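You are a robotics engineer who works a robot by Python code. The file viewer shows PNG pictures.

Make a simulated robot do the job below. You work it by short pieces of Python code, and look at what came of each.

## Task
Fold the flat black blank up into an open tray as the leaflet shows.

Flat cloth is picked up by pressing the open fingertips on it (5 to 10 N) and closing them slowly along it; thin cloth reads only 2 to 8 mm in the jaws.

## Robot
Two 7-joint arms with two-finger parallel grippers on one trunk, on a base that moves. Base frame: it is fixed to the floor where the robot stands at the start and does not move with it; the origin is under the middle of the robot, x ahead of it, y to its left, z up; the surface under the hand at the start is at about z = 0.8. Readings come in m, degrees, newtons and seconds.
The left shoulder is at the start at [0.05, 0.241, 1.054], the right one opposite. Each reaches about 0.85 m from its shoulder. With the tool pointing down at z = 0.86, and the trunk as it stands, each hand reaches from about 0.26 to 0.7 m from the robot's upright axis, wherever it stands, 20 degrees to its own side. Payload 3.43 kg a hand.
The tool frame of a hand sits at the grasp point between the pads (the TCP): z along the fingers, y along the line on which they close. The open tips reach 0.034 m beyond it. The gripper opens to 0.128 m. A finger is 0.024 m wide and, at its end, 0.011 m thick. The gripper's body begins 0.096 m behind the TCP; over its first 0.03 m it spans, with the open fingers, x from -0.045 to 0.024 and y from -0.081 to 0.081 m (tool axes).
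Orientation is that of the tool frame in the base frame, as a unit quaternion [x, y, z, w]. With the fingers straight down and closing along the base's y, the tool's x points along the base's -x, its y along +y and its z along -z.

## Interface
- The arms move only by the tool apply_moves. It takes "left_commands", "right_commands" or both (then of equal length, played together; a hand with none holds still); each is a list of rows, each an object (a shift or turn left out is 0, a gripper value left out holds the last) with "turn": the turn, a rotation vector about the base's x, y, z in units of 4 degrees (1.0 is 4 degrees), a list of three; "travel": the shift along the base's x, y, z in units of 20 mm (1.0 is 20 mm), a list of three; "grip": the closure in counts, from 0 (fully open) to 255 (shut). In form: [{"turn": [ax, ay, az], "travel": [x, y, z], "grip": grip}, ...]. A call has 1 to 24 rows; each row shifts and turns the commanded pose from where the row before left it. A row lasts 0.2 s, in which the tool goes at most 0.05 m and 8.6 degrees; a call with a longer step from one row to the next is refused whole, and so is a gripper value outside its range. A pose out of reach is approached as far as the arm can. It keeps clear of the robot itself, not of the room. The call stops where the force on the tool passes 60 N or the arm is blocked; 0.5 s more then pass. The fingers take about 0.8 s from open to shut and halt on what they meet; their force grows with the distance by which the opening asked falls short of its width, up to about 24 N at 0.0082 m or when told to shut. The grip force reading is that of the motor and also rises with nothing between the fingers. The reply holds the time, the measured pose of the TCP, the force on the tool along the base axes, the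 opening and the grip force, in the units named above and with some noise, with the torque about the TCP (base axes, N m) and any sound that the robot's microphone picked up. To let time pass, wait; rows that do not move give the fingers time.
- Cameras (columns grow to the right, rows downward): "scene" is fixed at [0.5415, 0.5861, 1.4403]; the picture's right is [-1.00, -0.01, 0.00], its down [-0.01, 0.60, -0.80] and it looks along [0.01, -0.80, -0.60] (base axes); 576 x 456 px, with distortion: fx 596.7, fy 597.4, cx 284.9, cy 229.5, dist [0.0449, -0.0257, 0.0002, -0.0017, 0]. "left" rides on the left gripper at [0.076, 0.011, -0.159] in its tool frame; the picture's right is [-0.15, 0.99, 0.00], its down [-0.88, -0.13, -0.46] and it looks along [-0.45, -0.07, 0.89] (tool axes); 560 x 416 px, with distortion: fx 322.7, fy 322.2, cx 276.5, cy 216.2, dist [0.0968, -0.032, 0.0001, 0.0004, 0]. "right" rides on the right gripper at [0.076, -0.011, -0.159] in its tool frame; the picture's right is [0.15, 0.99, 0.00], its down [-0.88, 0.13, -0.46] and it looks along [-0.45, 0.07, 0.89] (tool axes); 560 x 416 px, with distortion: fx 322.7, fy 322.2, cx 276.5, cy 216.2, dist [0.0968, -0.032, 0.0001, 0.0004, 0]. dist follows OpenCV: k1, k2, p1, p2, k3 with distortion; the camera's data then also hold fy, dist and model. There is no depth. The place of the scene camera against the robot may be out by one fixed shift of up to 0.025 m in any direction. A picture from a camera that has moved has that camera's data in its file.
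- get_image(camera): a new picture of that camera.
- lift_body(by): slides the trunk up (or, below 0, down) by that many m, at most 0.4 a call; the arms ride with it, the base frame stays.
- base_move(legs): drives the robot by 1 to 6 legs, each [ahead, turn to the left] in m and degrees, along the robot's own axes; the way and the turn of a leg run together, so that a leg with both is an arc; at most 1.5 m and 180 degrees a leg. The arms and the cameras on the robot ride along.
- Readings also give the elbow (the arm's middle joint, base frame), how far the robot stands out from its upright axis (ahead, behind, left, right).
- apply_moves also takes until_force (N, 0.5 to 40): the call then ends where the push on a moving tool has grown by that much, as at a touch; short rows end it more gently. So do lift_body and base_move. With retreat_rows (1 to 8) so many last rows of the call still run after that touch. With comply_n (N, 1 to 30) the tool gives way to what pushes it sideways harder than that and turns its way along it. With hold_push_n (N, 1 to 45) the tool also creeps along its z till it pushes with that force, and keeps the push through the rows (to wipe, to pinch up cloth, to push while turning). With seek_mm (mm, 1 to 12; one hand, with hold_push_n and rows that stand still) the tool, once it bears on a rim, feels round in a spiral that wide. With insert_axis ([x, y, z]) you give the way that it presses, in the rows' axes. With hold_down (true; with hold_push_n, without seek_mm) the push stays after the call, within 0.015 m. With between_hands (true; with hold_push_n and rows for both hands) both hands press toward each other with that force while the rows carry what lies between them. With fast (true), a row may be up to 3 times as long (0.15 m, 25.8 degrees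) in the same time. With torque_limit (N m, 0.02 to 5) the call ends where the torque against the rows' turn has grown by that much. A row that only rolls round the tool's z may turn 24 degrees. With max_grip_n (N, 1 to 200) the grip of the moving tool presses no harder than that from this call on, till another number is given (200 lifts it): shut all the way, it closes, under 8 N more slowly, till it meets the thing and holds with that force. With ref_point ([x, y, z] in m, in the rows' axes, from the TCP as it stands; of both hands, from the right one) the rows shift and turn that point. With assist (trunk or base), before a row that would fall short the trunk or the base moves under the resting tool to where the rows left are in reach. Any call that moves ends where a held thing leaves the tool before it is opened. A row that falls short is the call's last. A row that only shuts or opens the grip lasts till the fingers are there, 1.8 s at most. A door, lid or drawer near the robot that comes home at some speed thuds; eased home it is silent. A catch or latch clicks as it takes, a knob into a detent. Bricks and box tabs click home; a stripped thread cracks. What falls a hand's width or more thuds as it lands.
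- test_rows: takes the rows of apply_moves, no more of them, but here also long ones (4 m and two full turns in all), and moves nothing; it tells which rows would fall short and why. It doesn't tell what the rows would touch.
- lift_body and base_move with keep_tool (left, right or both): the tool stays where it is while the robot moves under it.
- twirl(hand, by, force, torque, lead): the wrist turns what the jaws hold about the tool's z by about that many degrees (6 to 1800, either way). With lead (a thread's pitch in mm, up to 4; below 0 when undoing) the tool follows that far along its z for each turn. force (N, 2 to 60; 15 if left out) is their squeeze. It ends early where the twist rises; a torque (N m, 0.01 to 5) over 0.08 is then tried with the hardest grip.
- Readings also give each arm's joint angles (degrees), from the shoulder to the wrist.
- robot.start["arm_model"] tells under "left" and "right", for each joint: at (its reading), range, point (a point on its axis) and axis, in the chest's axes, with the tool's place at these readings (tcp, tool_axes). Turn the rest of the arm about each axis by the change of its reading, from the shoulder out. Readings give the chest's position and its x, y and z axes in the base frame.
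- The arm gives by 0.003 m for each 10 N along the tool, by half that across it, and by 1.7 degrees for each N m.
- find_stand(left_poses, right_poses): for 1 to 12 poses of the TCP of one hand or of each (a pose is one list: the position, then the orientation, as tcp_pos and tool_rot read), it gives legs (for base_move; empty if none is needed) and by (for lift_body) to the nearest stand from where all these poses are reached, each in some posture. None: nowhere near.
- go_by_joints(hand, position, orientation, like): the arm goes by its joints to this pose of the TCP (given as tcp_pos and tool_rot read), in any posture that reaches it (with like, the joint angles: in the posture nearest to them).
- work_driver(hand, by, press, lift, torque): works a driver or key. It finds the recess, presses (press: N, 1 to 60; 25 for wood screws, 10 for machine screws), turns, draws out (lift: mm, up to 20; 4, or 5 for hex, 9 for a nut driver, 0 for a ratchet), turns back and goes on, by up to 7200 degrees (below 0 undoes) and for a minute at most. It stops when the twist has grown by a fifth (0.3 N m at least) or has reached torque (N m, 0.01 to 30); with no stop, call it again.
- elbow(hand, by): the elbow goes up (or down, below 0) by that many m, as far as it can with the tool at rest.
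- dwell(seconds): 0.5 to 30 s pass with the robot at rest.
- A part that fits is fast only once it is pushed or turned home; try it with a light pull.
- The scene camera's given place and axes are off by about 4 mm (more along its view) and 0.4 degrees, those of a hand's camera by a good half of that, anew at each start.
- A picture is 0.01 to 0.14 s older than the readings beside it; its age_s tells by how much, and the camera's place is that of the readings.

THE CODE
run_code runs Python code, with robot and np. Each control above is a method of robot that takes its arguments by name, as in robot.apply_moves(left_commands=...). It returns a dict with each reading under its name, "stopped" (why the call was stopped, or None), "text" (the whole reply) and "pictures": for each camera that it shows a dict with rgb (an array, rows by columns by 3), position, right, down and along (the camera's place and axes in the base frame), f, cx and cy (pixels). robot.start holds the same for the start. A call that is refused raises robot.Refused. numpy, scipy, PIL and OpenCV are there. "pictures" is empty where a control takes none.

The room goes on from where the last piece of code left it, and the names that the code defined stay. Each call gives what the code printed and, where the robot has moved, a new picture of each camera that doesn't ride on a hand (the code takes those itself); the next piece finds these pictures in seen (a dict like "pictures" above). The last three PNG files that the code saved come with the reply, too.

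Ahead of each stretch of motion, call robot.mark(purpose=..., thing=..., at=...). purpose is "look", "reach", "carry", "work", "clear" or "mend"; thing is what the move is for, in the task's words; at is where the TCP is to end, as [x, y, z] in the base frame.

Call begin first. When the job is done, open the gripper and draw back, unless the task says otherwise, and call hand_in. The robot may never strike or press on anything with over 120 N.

Request:
begin()

```text
The code runs in /workdir/runs/start0.
clock: 0.0
left_tcp_pos: [0.4403, -0.0231, 1.0564]
left_tool_rot: [0.0, 1.0, 0.0, 0.0]
left_ft_force: [-0.1, 0.3, -1.0]
left_torque: [0.0, 0.0, 0.02]
left_grip_width: 0.1281
left_grip_force: 0.1
left_joint angles: [112.5, 1.9, -75.7, 67.7, -73.6, 111.6, -108.2]
left_elbow: [0.3354, 0.2319, 1.1774]
right_tcp_pos: [0.2814, -0.3384, 1.1152]
right_tool_rot: [0.001, 1.0, 0.0, -0.001]
right_ft_force: [-0.6, -0.1, -0.2]
right_torque: [0.03, -0.01, 0.02]
right_grip_width: 0.128
right_grip_force: 0.1
right_joint angles: [2.2, 121.3, 39.0, 108.3, -43.6, 112.1, -141.3]
right_elbow: [0.0614, -0.4993, 1.2273]
trunk travel left (down, up): [-0.225, 0.176]
robot x, y, heading: [-0.0015, -0.0001, -0.1]
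stands out: [0.485, 0.28, 0.299, 0.573]
chest position: [-0.001, 0.0002, 1.0541]
chest axes: [[1.0, 0.0, 0.0], [0.0, 1.0, 0.0], [0.0, 0.0, 1.0]]
at 0 s; pictures: scene
```

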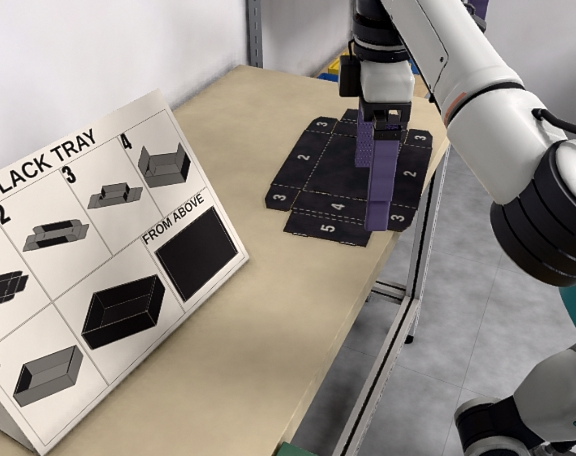

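```python
from PIL import Image
import json
print(robot.start.keys())
print(robot.start['text'] if 'text' in robot.start else '')
def save(p,name,s=2):
    im=Image.fromarray(p['rgb']); im=im.resize((im.width*s,im.height*s),Image.LANCZOS); im.save(name)
P={}
for c in ['scene','left','right']:
    r=robot.get_image(camera=c)
    P[c]=r['pictures'][c]
    print(c,{k:v for k,v in P[c].items() if k!='rgb'})
    save(P[c],c+'.png')
print(robot.start['arm_model'])
```

```text
dict_keys(['stopped', 'text', 'clock', 'left_tcp_pos', 'left_tool_rot', 'left_ft_force', 'left_torque', 'left_grip_width', 'left_grip_force', 'left_joint angles', 'left_elbow', 'right_tcp_pos', 'right_tool_rot', 'right_ft_force', 'right_torque', 'right_grip_width', 'right_grip_force', 'right_joint angles', 'right_elbow', 'trunk travel left (down, up)', 'robot x, y, heading', 'stands out', 'chest position', 'chest axes', 'pictures', 'arm_model'])
clock: 0.0
left_tcp_pos: [0.4403, -0.0231, 1.0564]
left_tool_rot: [0.0, 1.0, 0.0, 0.0]
left_ft_force: [-0.1, 0.3, -1.0]
left_torque: [0.0, 0.0, 0.02]
left_grip_width: 0.1281
left_grip_force: 0.1
left_joint angles: [112.5, 1.9, -75.7, 67.7, -73.6, 111.6, -108.2]
left_elbow: [0.3354, 0.2319, 1.1774]
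right_tcp_pos: [0.2814, -0.3384, 1.1152]
right_tool_rot: [0.001, 1.0, 0.0, -0.001]
right_ft_force: [-0.6, -0.1, -0.2]
right_torque: [0.03, -0.01, 0.02]
right_grip_width: 0.128
right_grip_force: 0.1
right_joint angles: [2.2, 121.3, 39.0, 108.3, -43.6, 112.1, -141.3]
right_elbow: [0.0614, -0.4993, 1.2273]
trunk travel left (down, up): [-0.225, 0.176]
robot x, y, heading: [-0.0015, -0.0001, -0.1]
stands out: [0.485, 0.28, 0.299, 0.573]
chest position: [-0.001, 0.0002, 1.0541]
chest axes: [[1.0, 0.0, 0.0], [0.0, 1.0, 0.0], [0.0, 0.0, 1.0]]
scene {'position': array([0.5415, 0.5861, 1.4403]), 'right': array([-0.9999, -0.015 ,  0.    ]), 'down': array([-0.009 ,  0.5984, -0.8012]), 'along': array([ 0.012 , -0.8011, -0.5984]), 'f': 596.7, 'cx': 284.9, 'cy': 229.5, 'fy': 597.4, 'dist': array([ 0.0449, -0.0257,  0.0002, -0.0017,  0.    ]), 'model': 'radial', 'age_s': 0.105}
left {'position': array([ 0.3632, -0.0142,  1.2167]), 'right': array([1.447e-01, 9.894e-01, 3.000e-04]), 'down': array([ 0.8803, -0.1289,  0.4566]), 'along': array([ 0.4519, -0.0659, -0.8897]), 'f': 322.7, 'cx': 276.5, 'cy': 216.2, 'fy': 322.2, 'dist': array([ 0.0968, -0.032 ,  0.0001,  0.0004,  0.    ]), 'model': 'radial', 'age_s': 0.041}
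right {'position': array([ 0.2036, -0.3512,  1.2748]), 'right': array([-0.1453,  0.9894, -0.001 ]), 'down': array([0.8802, 0.1297, 0.4564]), 'along': array([ 0.4517,  0.0655, -0.8898]), 'f': 322.7, 'cx': 276.5, 'cy': 216.2, 'fy': 322.2, 'dist': array([ 0.0968, -0.032 ,  0.0001,  0.0004,  0.    ]), 'model': 'radial', 'age_s': 0.026}
{'left': {'at': [112.52, 1.92, -75.69, 67.66, -73.59, 111.59, -108.2], 'range': [[-66.0, 170.0], [-23.0, 147.0], [-147.0, 147.0], [2.0, 144.0], [-164.0, 164.0], [-115.0, 115.0], [-172.0, 172.0]], 'point': [[0.05, 0.1767, 0.0], [0.05, 0.2411, 0.0], [0.1359, 0.2443, 0.0356], [0.3349, 0.2321, 0.1235], [0.3804, 0.1553, 0.164], [0.4398, -0.0248, 0.2391], [0.4398, -0.0248, 0.1841]], 'axis': [[0.0, -1.0, 0.0], [-0.3829, 0.0, 0.9238], [-0.9233, -0.0334, -0.3827], [0.3787, -0.247, -0.892], [-0.2911, 0.883, -0.3681], [0.9497, 0.313, -0.0002], [0.0001, 0.0002, 1.0]], 'slides': [False, False, False, False, False, False, False], 'tcp': [0.4398, -0.0248, 0.0031], 'tool_axes': [[-1.0, -0.0007, 0.0001], [-0.0007, 1.0, -0.0002], [-0.0001, -0.0002, -1.0]]}, 'right': {'at': [2.25, 121.35, 39.01, 108.25, -43.55, 112.08, -141.29], 'range': [[-66.0, 170.0], [-23.0, 147.0], [-147.0, 147.0], [2.0, 144.0], [-164.0, 164.0], [-115.0, 115.0], [-172.0, 172.0]], 'point': [[0.05, -0.1768, 0.0], [0.05, -0.2412, 0.0], [0.0481, -0.3206, 0.0483], [0.0588, -0.4994, 0.1725], [0.1326, -0.458, 0.2221], [0.2802, -0.34, 0.2988], [0.2803, -0.34, 0.2438]], 'axis': [[0.0, -1.0, 0.0], [-0.9992, 0.0, -0.0392], [-0.0204, -0.854, 0.5198], [-0.655, 0.4042, 0.6384], [0.7237, 0.5785, 0.3763], [-0.6244, 0.7811, 0.0], [0.0003, 0.0003, -1.0]], 'slides': [False, False, False, False, False, False, False], 'tcp': [0.2803, -0.3399, 0.0628], 'tool_axes': [[-1.0, 0.0012, -0.0003], [0.0012, 1.0, 0.0003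], [0.0003, 0.0003, -1.0]]}}
at 0 s; pictures: scene.png, left.png, right.png
```

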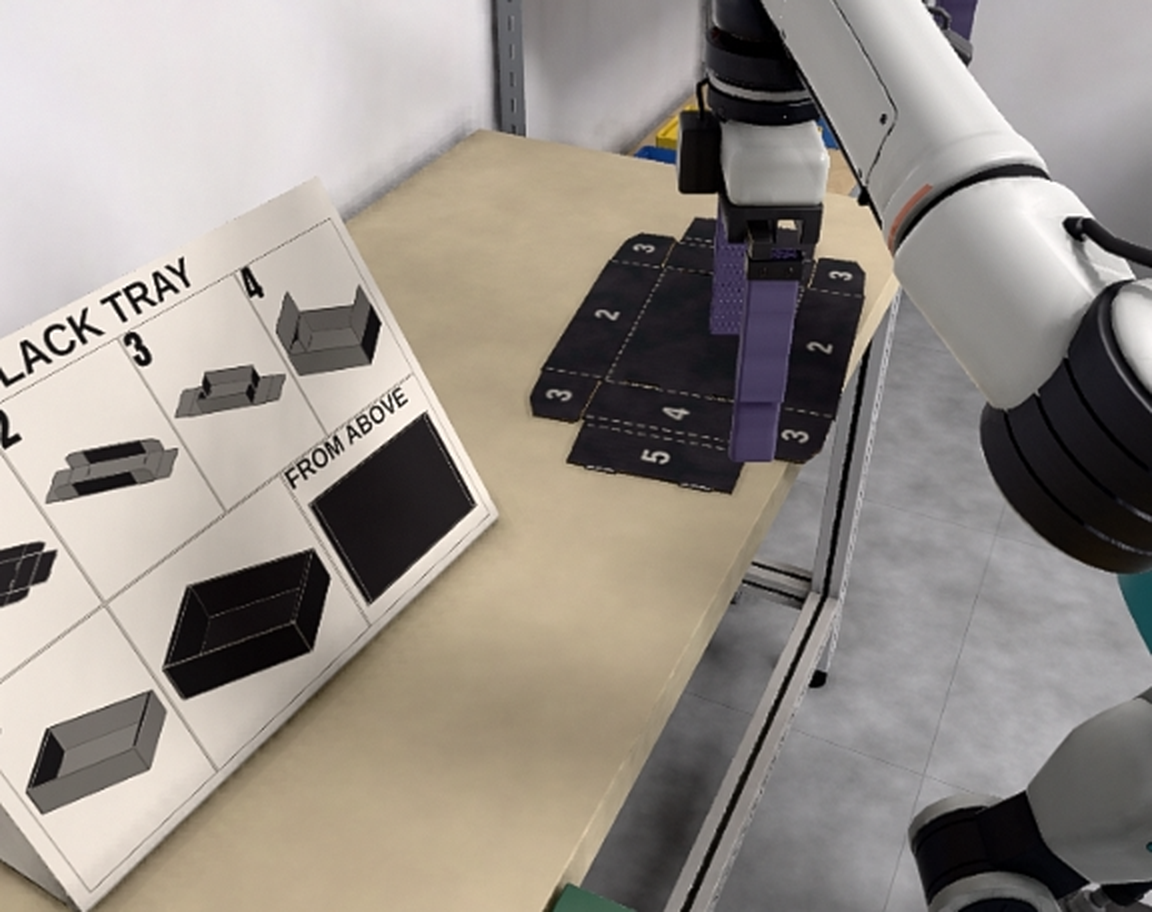

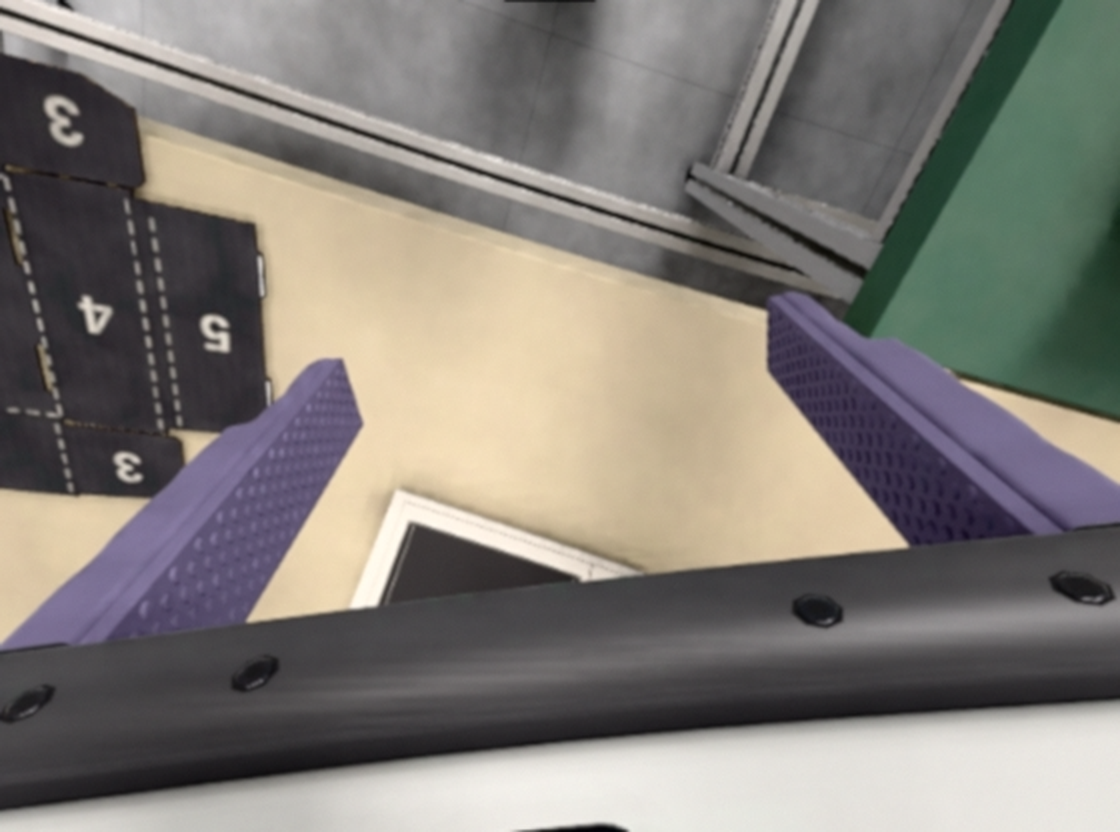

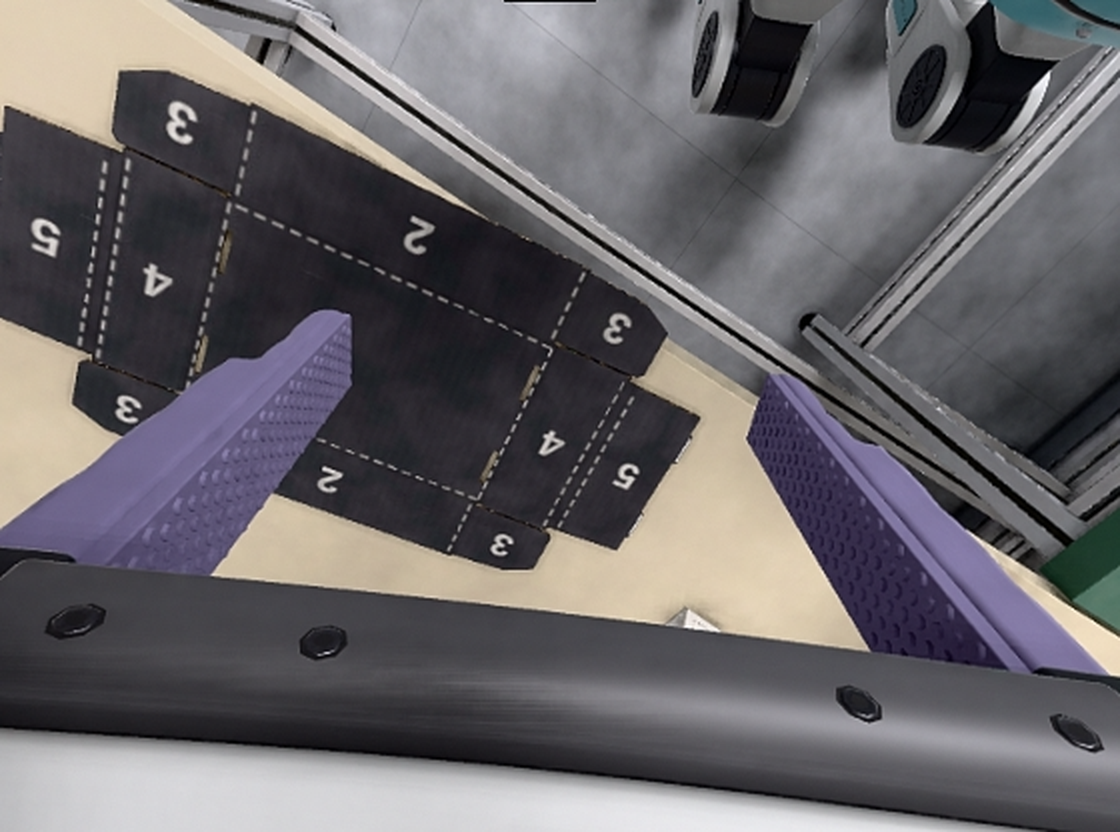

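```python
import cv2
def K(p): return np.array([[p['f'],0,p['cx']],[0,p.get('fy',p['f']),p['cy']],[0,0,1.]])
def Rm(p): return np.array([p['right'],p['down'],p['along']])
def proj(p,X):
    X=np.asarray(X,float); sh=X.shape[:-1]
    c=(X.reshape(-1,3)-p['position'])@Rm(p).T
    x=c[:,0]/c[:,2]; y=c[:,1]/c[:,2]
    k1,k2,p1,p2,k3=p['dist']; r2=x*x+y*y
    d=1+k1*r2+k2*r2**2+k3*r2**3
    xd=x*d+2*p1*x*y+p2*(r2+2*x*x); yd=y*d+p1*(r2+2*y*y)+2*p2*x*y
    u=p['f']*xd+p['cx']; v=p['fy']*yd+p['cy']
    bad=(c[:,2]<=0)|(r2>1.6); u[bad]=-1000; v[bad]=-1000
    return np.stack([u,v],-1).reshape(sh+(2,))
def ray(p,uv):
    n=cv2.undistortPoints(np.array(uv,float).reshape(-1,1,2),K(p),np.array(p['dist'],float)).reshape(-1,2)
    d=np.c_[n,np.ones(len(n))]@Rm(p)
    return d/np.linalg.norm(d,axis=1)[:,None]
def onz(p,uv,z):
    d=ray(p,uv); t=(z-p['position'][2])/d[:,2]
    return p['position']+d*t[:,None]
def tri(obs):
    A=np.zeros((3,3));b=np.zeros(3)
    for p,uv in obs:
        d=ray(p,uv)[0]; M=np.eye(3)-np.outer(d,d); A+=M;b+=M@p['position']
    X=np.linalg.solve(A,b)
    return X,[np.round(proj(p,X)-uv,1) for p,uv in obs]
def ortho(p,z,x0=0.15,x1=0.75,y0=-0.75,y1=0.05,res=0.0007):
    # up=+x, left=+y
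    xs=np.arange(x1,x0,-res); ys=np.arange(y1,y0,-res)
    Y,X=np.meshgrid(ys,xs)
    uv=proj(p,np.stack([X,Y,np.full_like(X,z)],-1)).astype(np.float32)
    im=cv2.remap(p['rgb'],uv[...,0],uv[...,1],cv2.INTER_CUBIC)
    im=np.ascontiguousarray(im)
    for x in np.arange(np.ceil(x0*20)/20,x1,0.05):
        r=int((x1-x)/res); cv2.line(im,(0,r),(12,r),(255,0,0),1); cv2.putText(im,'%.2f'%x,(14,r+4),0,0.4,(255,0,0),1)
    for y in np.arange(np.ceil(y0*20)/20,y1,0.05):
        c=int((y1-y)/res); cv2.line(im,(c,0),(c,12),(255,0,0),1); cv2.putText(im,'%.2f'%y,(c-16,24),0,0.4,(255,0,0),1)
    return im
def crop(p,u0,v0,u1,v1,s,name):
    im=Image.fromarray(p['rgb'] if isinstance(p,dict) else p).crop((u0,v0,u1,v1)); im=im.resize((int(im.width*s),int(im.height*s)),Image.BICUBIC); im.save(name)
Image.fromarray(ortho(P['right'],0.8)).save('o_r.png')
Image.fromarray(ortho(P['scene'],0.8)).save('o_s.png')
crop(P['scene'],0,80,260,456,3.5,'leaf.png')
```

```text
at 0 s; pictures: o_r.png, o_s.png, leaf.png
```

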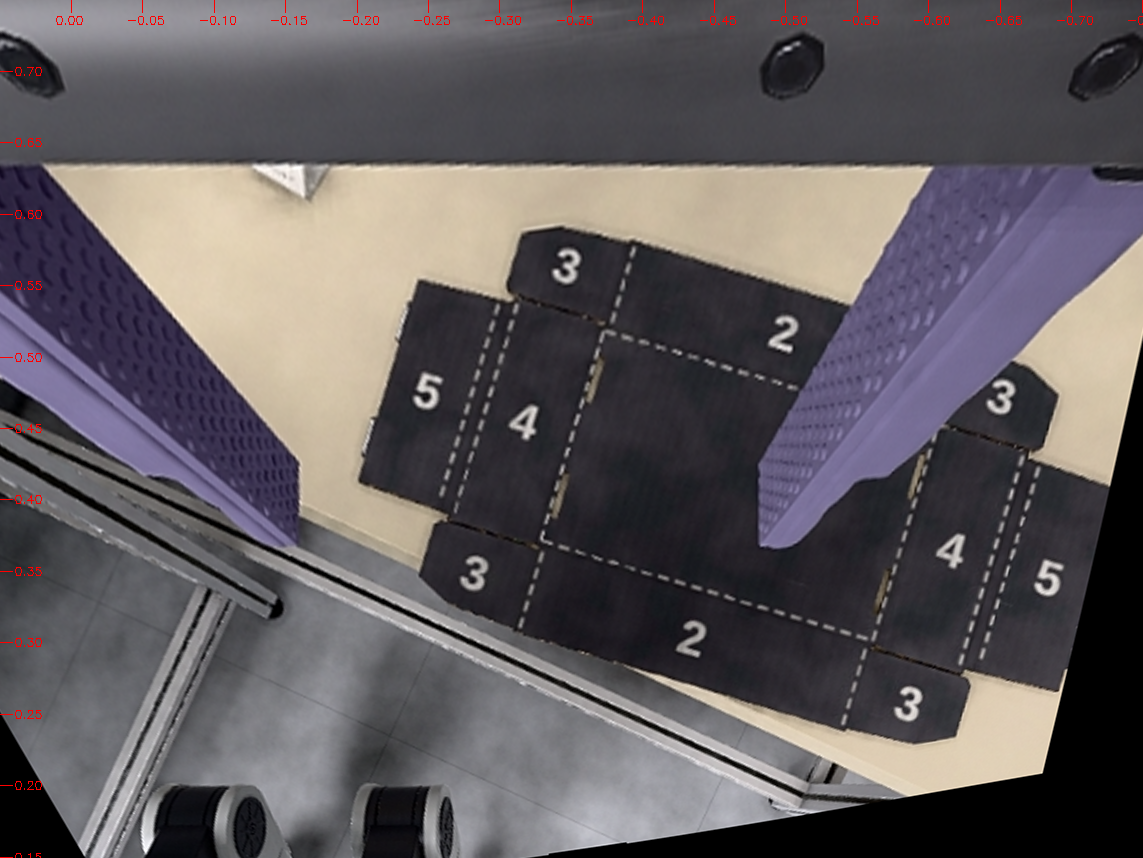

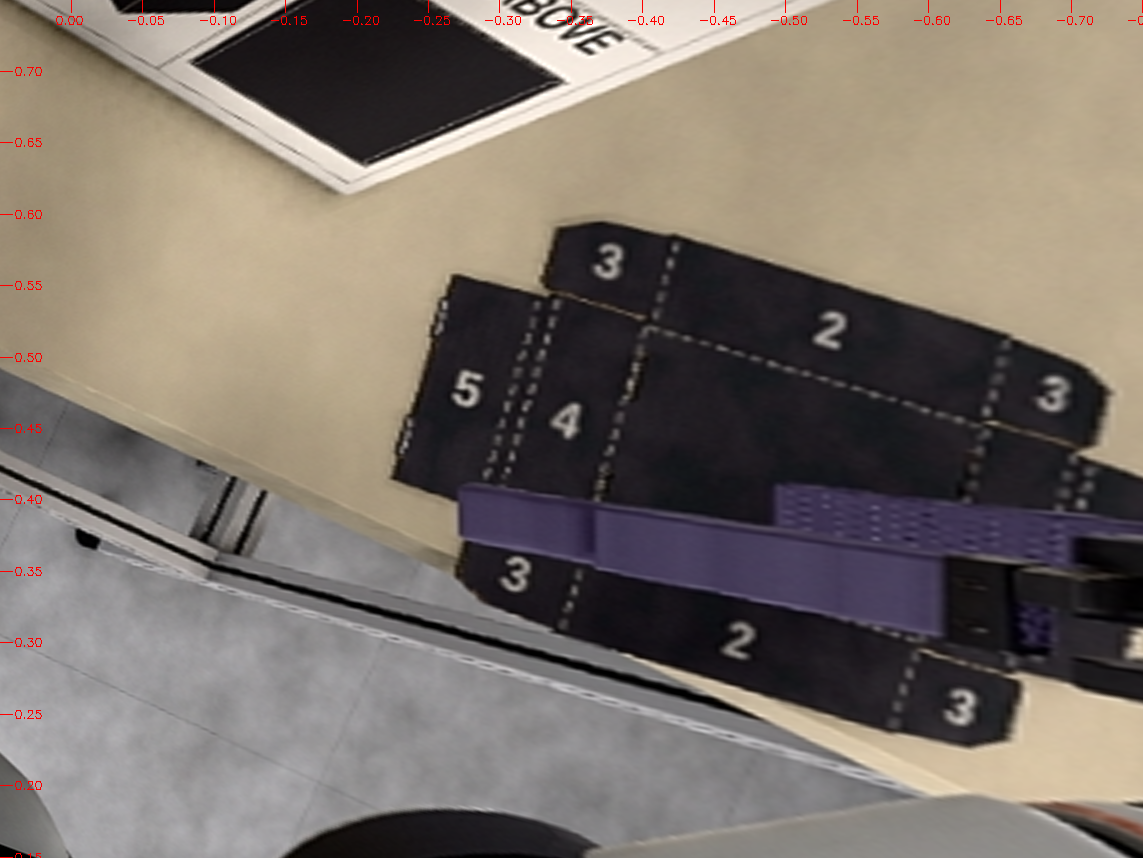

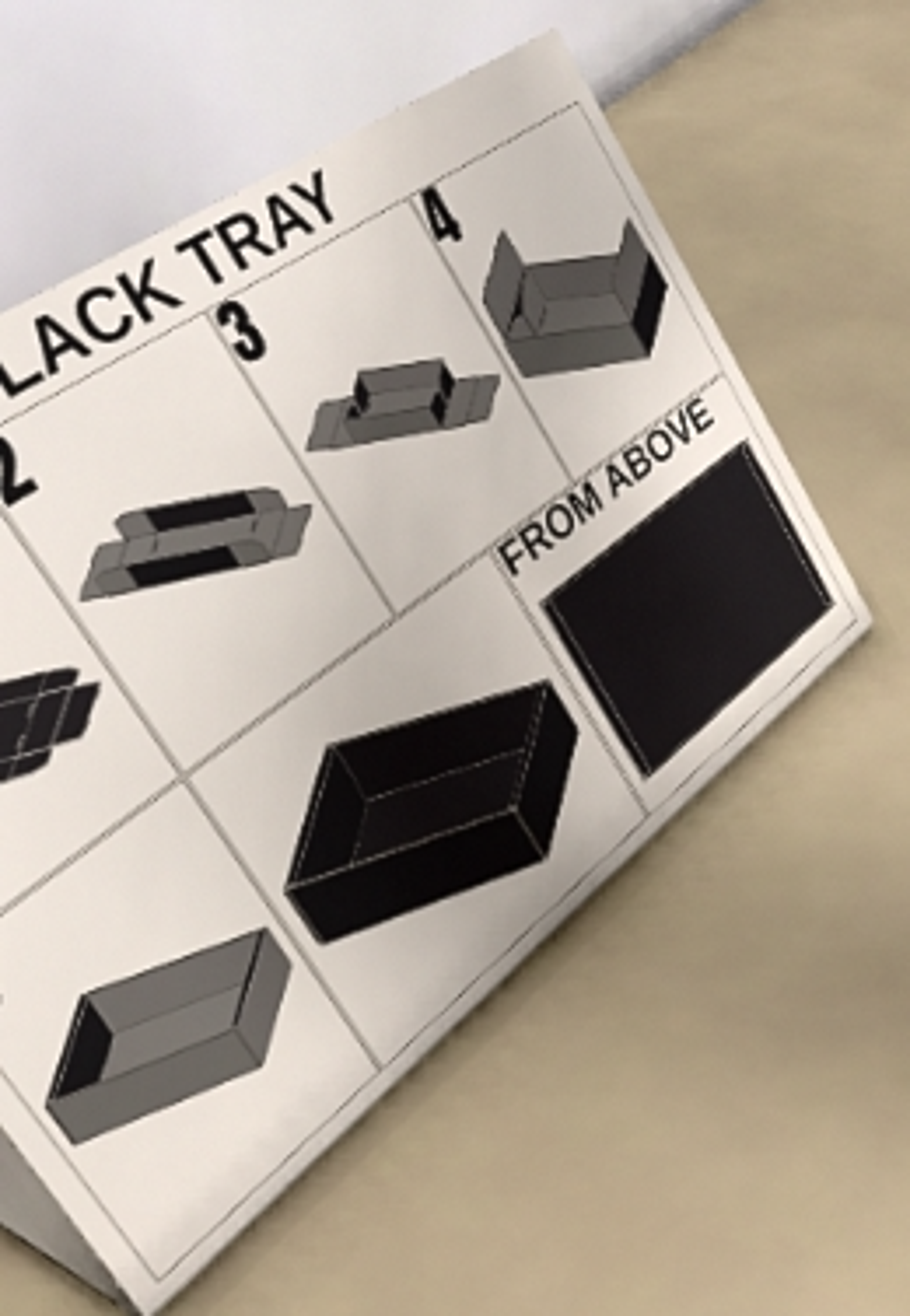

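```python
crop(P['left'],0,10,160,260,5,'l.png')
crop(P['right'],220,110,370,300,6,'r.png')
crop(P['scene'],255,100,445,255,6,'s.png')
```

```text
at 0 s; pictures: l.png, r.png, s.png
```

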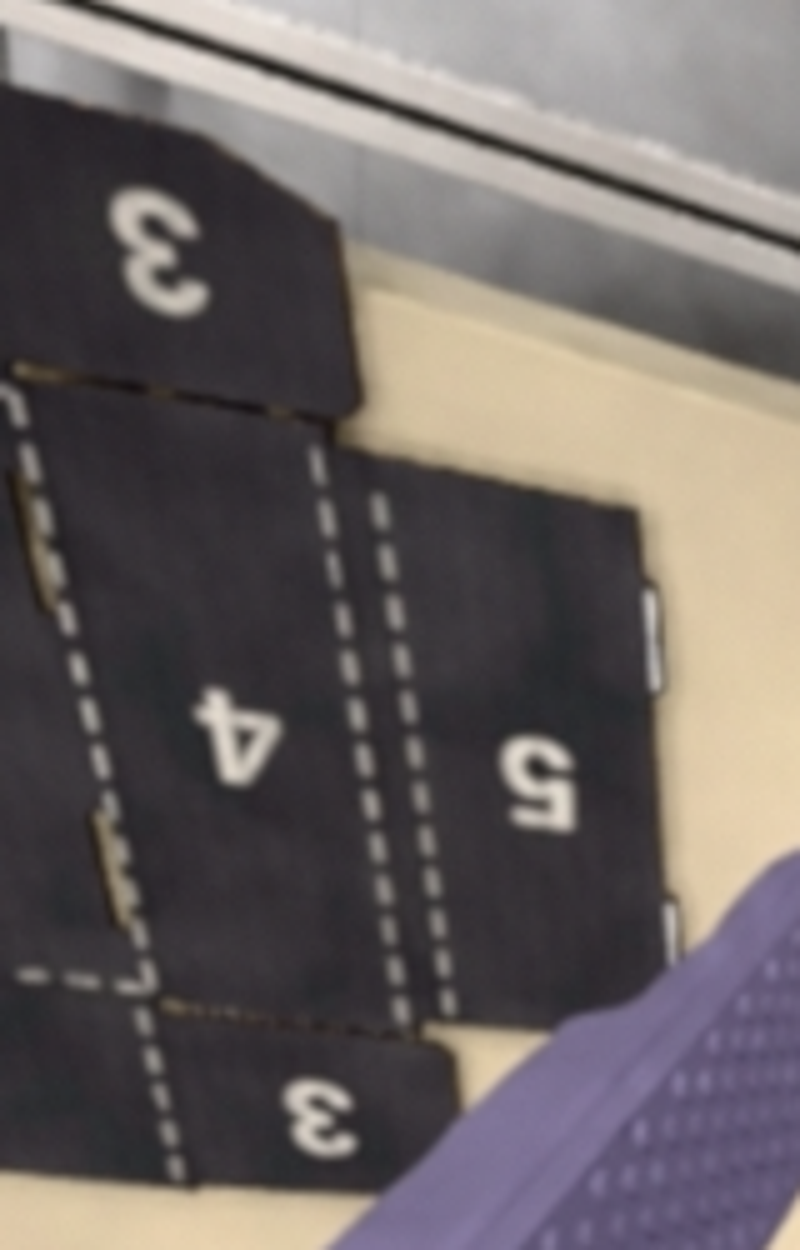

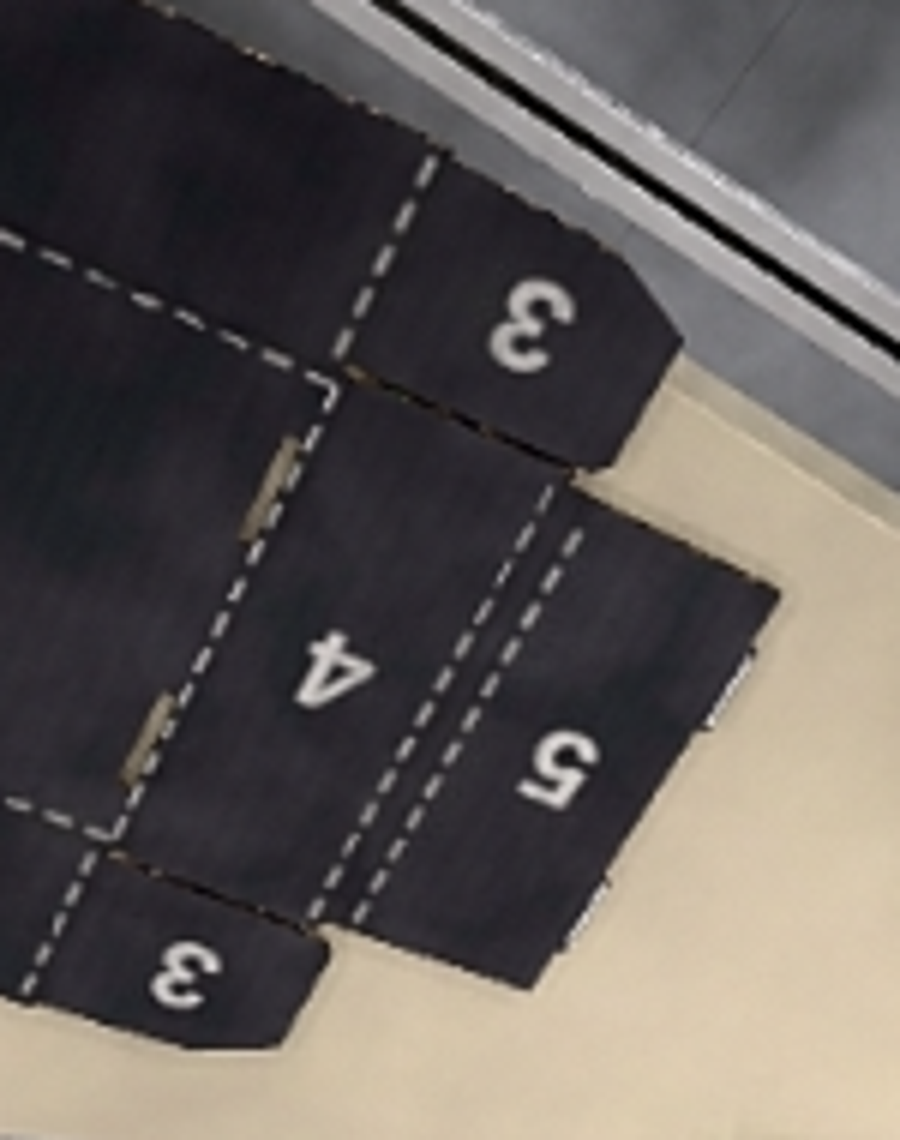

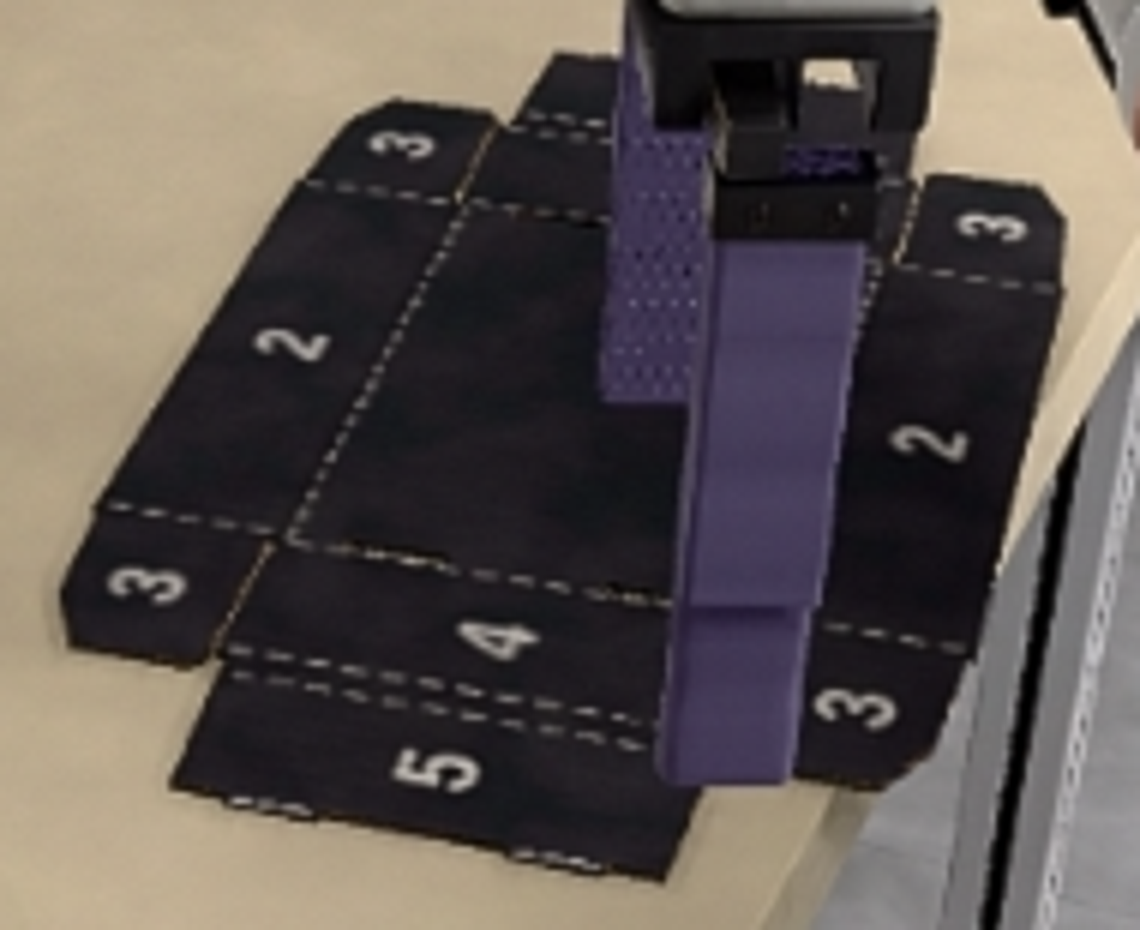

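```python
def cp(uv,o,s): return (np.array(uv,float)+0.5)/s-0.5+np.array(o)
L=lambda uv:(P['left'],cp(uv,(0,10),5)); R=lambda uv:(P['right'],cp(uv,(220,110),6)); S=lambda uv:(P['scene'],cp(uv,(255,100),6))
pts={'A':[L((637,510)),R((781,592)),S((665,882))],
'B':[L((338,222)),R((684,340)),S((885,790))],
'C':[L((205,135)),R((625,258)),S((935,757))],
'D':[L((148,987)),R((115,838)),S((290,540))],
'E':[L((182,1185)),R((25,998)),S((100,510))],
'F':[L((238,738)),R((333,672)),S((497,640))],
'5':[L((540,785)),R((560,770)),S((437,770))],
'3f':[L((320,1118)),R((185,975)),S((148,585))],
'3n':[L((158,252)),R((532,325)),S((857,708))]}
for k,o in pts.items():
    X,e=tri(o[:2]); X2,e2=tri(o[1:]); print(k,X.round(4),e,'| RS',X2.round(4),e2, 'scene res',np.round(proj(P['scene'],X)-o[2][1],1))
```

```text
A [ 0.4078 -0.2022  0.8069] [array([-0.2,  1.8]), array([ 0.7, -1.1])] | RS [ 0.4128 -0.2057  0.8117] [array([-1.6,  2.7]), array([2.7, 1.3])] scene res [5.5 4.8]
B [ 0.3428 -0.2433  0.807 ] [array([-0.1,  2.4]), array([ 1. , -1.4])] | RS [ 0.3464 -0.2472  0.8146] [array([-1.3,  2.2]), array([2.1, 0.8])] scene res [3.9 5.7]
C [ 0.3242 -0.2626  0.8079] [array([-0.1,  2.5]), array([ 1. , -1.4])] | RS [ 0.3288 -0.2657  0.8131] [array([-1.4,  2.4]), array([2.1, 0.8])] scene res [4.6 4.2]
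D [ 0.5094 -0.3709  0.8106] [array([-0.3,  1.2]), array([ 0.4, -0.9])] | RS [ 0.5164 -0.3737  0.8139] [array([-1.8,  3.4]), array([2.6, 2.2])] scene res [6.2 4.4]
E [ 0.5698 -0.392   0.81  ] [array([-0.2,  1. ]), array([ 0.3, -0.7])] | RS [ 0.5783 -0.3949  0.8109] [array([-1.7,  3.2]), array([2.3, 2.2])] scene res [6.7 3.4]
F [ 0.4479 -0.3172  0.8096] [array([-0.2,  1.5]), array([ 0.5, -1. ])] | RS [ 0.4535 -0.32    0.8141] [array([-1.7,  3.1]), array([2.6, 1.7])] scene res [5.6 4.5]
5 [ 0.4695 -0.2501  0.8092] [array([-0.3,  1.5]), array([ 0.6, -1. ])] | RS [ 0.4748 -0.2531  0.814 ] [array([-1.6,  2.9]), array([2.7, 1.7])] scene res [5.7 5. ]
3f [ 0.5548 -0.3461  0.8096] [array([-0.3,  1.1]), array([ 0.4, -0.9])] | RS [ 0.5615 -0.3487  0.8129] [array([-1.7,  3.2]), array([2.5, 2.2])] scene res [6.  4.4]
3n [ 0.3437 -0.2821  0.8096] [array([-0.1,  2.2]), array([ 0.8, -1.3])] | RS [ 0.3485 -0.2854  0.8159] [array([-1.6,  2.9]), array([2.5, 1. ])] scene res [5.1 4.9]
at 0 s; pictures: none, as the robot has not moved
```

```python
z0=0.809
Rr=lambda uv:onz(P['right'],[(np.array(uv)+0.5)/2-0.5],z0)[0]
c_nl=onz(P['right'],[cp((333,385),(220,110),6)],z0)[0]; c_fl=onz(P['right'],[cp((115,838),(220,110),6)],z0)[0]
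c_nr=Rr((232,205)); c_fr=Rr((186,390))
print(c_nl,c_fl,c_nr,c_fr)
print(np.linalg.norm(c_nl-c_fl),np.linalg.norm(c_nl-c_nr),np.linalg.norm(c_fr-c_nr))
d=c_nl-c_nr; print(np.degrees(np.arctan2(d[1],d[0]))); d=c_fl-c_nl; print(np.degrees(np.arctan2(d[1],d[0])))
def bortho(p,C,ang,z,hu=0.2,hv=0.3,res=0.0005,grid=True):
    # u: 'ahead' axis of blank (short), v: left (long). up=+u, left=+v
    U=np.array([np.cos(ang),np.sin(ang),0]);V=np.array([-np.sin(ang),np.cos(ang),0])
    us=np.arange(hu,-hu,-res); vs=np.arange(hv,-hv,-res)
    VV,UU=np.meshgrid(vs,us)
    X=np.array([C[0],C[1],z])+UU[...,None]*U+VV[...,None]*V
    uv=proj(p,X).astype(np.float32)
    im=np.ascontiguousarray(cv2.remap(p['rgb'],uv[...,0],uv[...,1],cv2.INTER_CUBIC))
    if grid:
      for x in np.arange(-0.3,0.301,0.01):
        big=abs(x*20-round(x*20))<1e-3
        r=int(round((hu-x)/res)); c=int(round((hv-x)/res))
        cv2.line(im,(0,r),(14 if big else 6,r),(255,0,0),1); cv2.line(im,(c,0),(c,14 if big else 6),(255,0,0),1)
        if big:
            cv2.putText(im,'%.2f'%x,(16,r+4),0,0.4,(255,0,0),1); cv2.putText(im,'%.2f'%x,(c-16,26),0,0.4,(255,0,0),1)
    return im
C0=(c_fl+c_nr)/2; ang0=np.radians(-16.5)
print(C0)
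Image.fromarray(bortho(P['right'],C0,ang0,z0)).save('o_r.png')
Image.fromarray(bortho(P['left'],C0,ang0,z0)).save('o_l.png')
```

```text
[ 0.36864995 -0.32957494  0.809     ] [ 0.51234411 -0.37148937  0.809     ] [ 0.30140912 -0.55506899  0.809     ] [ 0.44449695 -0.60051115  0.809     ]
0.14968243355359953 0.23530596801066825 0.1501303398697518
73.39576782879396
-16.261542592978927
[ 0.40687661 -0.46327918  0.809     ]
at 0 s; pictures: o_r.png, o_l.png
```

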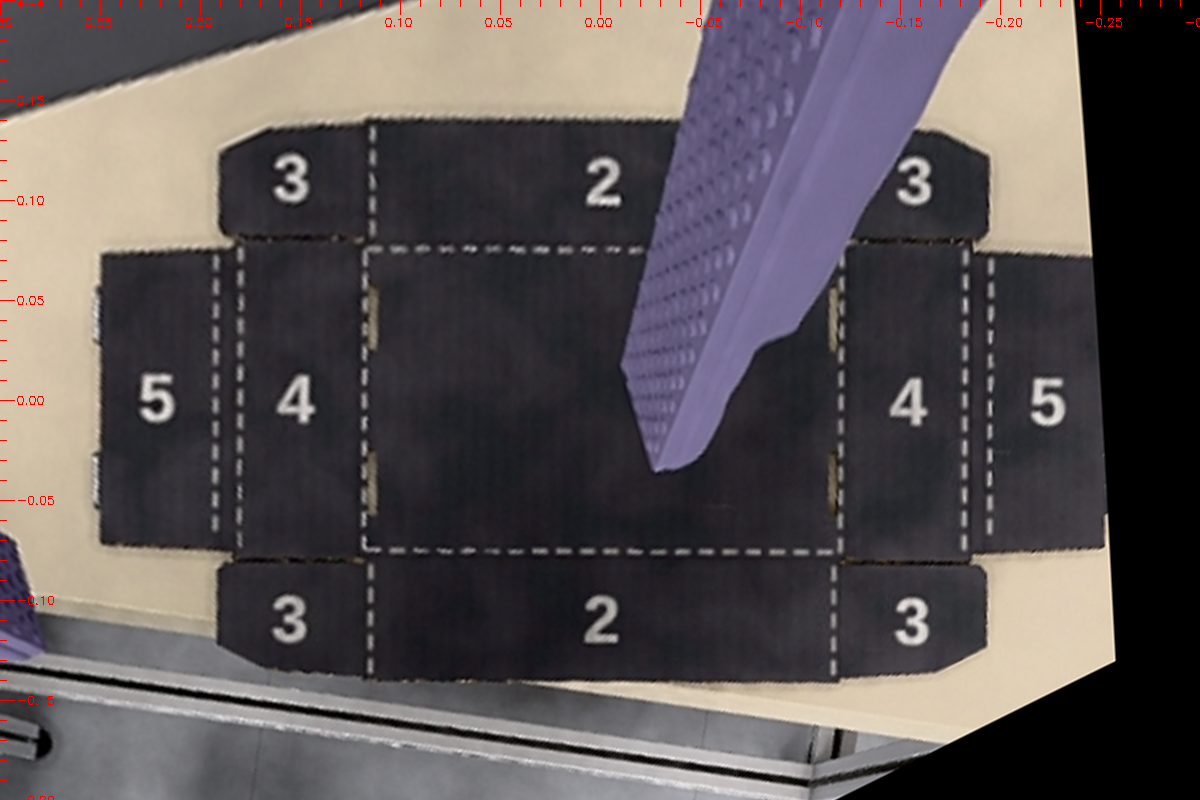

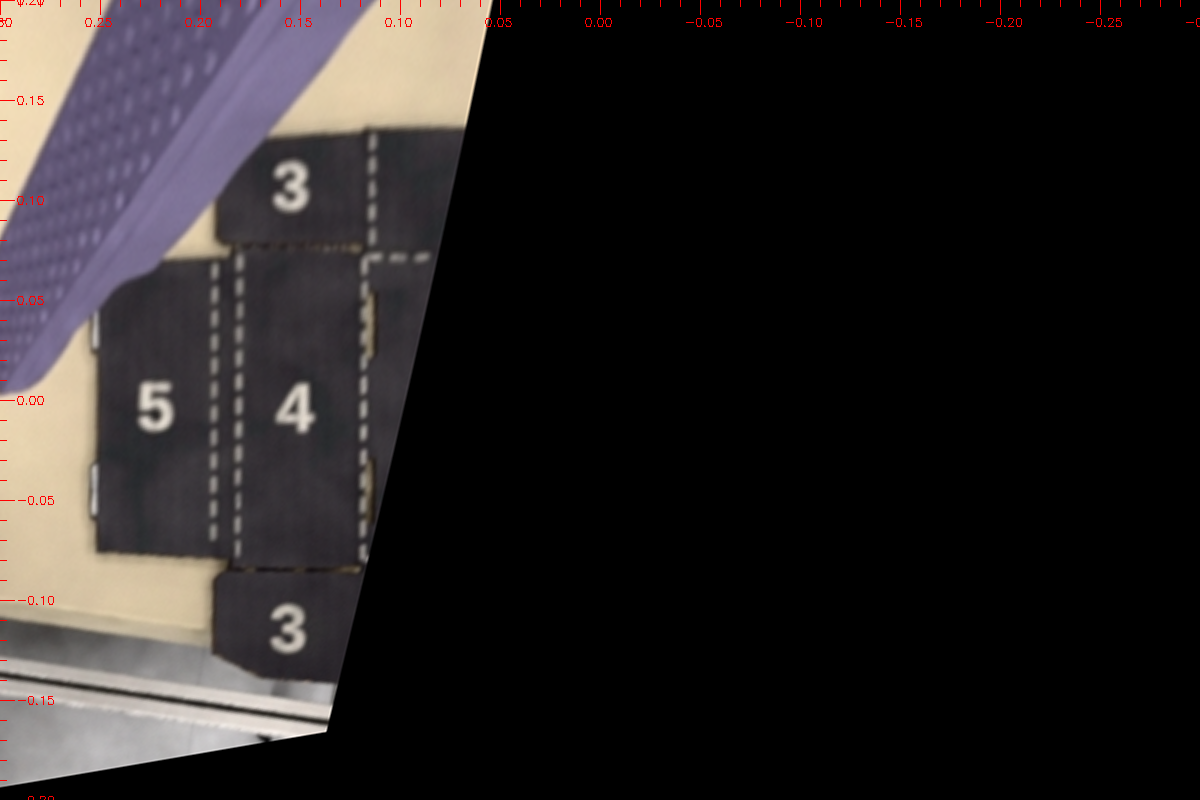

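```python
Image.fromarray(ortho(P['scene'],0.0,x0=-0.8,x1=1.0,y0=-2.2,y1=0.4,res=0.0025)).save('f_s.png')
Image.fromarray(ortho(P['right'],0.0,x0=-0.6,x1=1.0,y0=-1.4,y1=0.8,res=0.002)).save('f_r.png')
crop(P['scene'],300,0,576,456,2.6,'s.png')
# table top edge from right camera
e=onz(P['right'],[(np.array(q)+0.5)/2-0.5 for q in [(150,15),(300,115),(700,365),(745,395)]],0.806); print(e)
e=onz(P['left'],[(np.array(q)+0.5)/2-0.5 for q in [(150,135),(450,228),(760,318)]],0.806); print(e)
```

```text
[[ 0.20196152 -0.59236058  0.806     ]
 [ 0.23999084 -0.50926559  0.806     ]
 [ 0.36692147 -0.21366888  0.806     ]
 [ 0.38649057 -0.17275017  0.806     ]]
[[ 0.35382416 -0.24051409  0.806     ]
 [ 0.42367817 -0.08666036  0.806     ]
 [ 0.50823799  0.09988623  0.806     ]]
at 0 s; pictures: f_s.png, f_r.png, s.png
```

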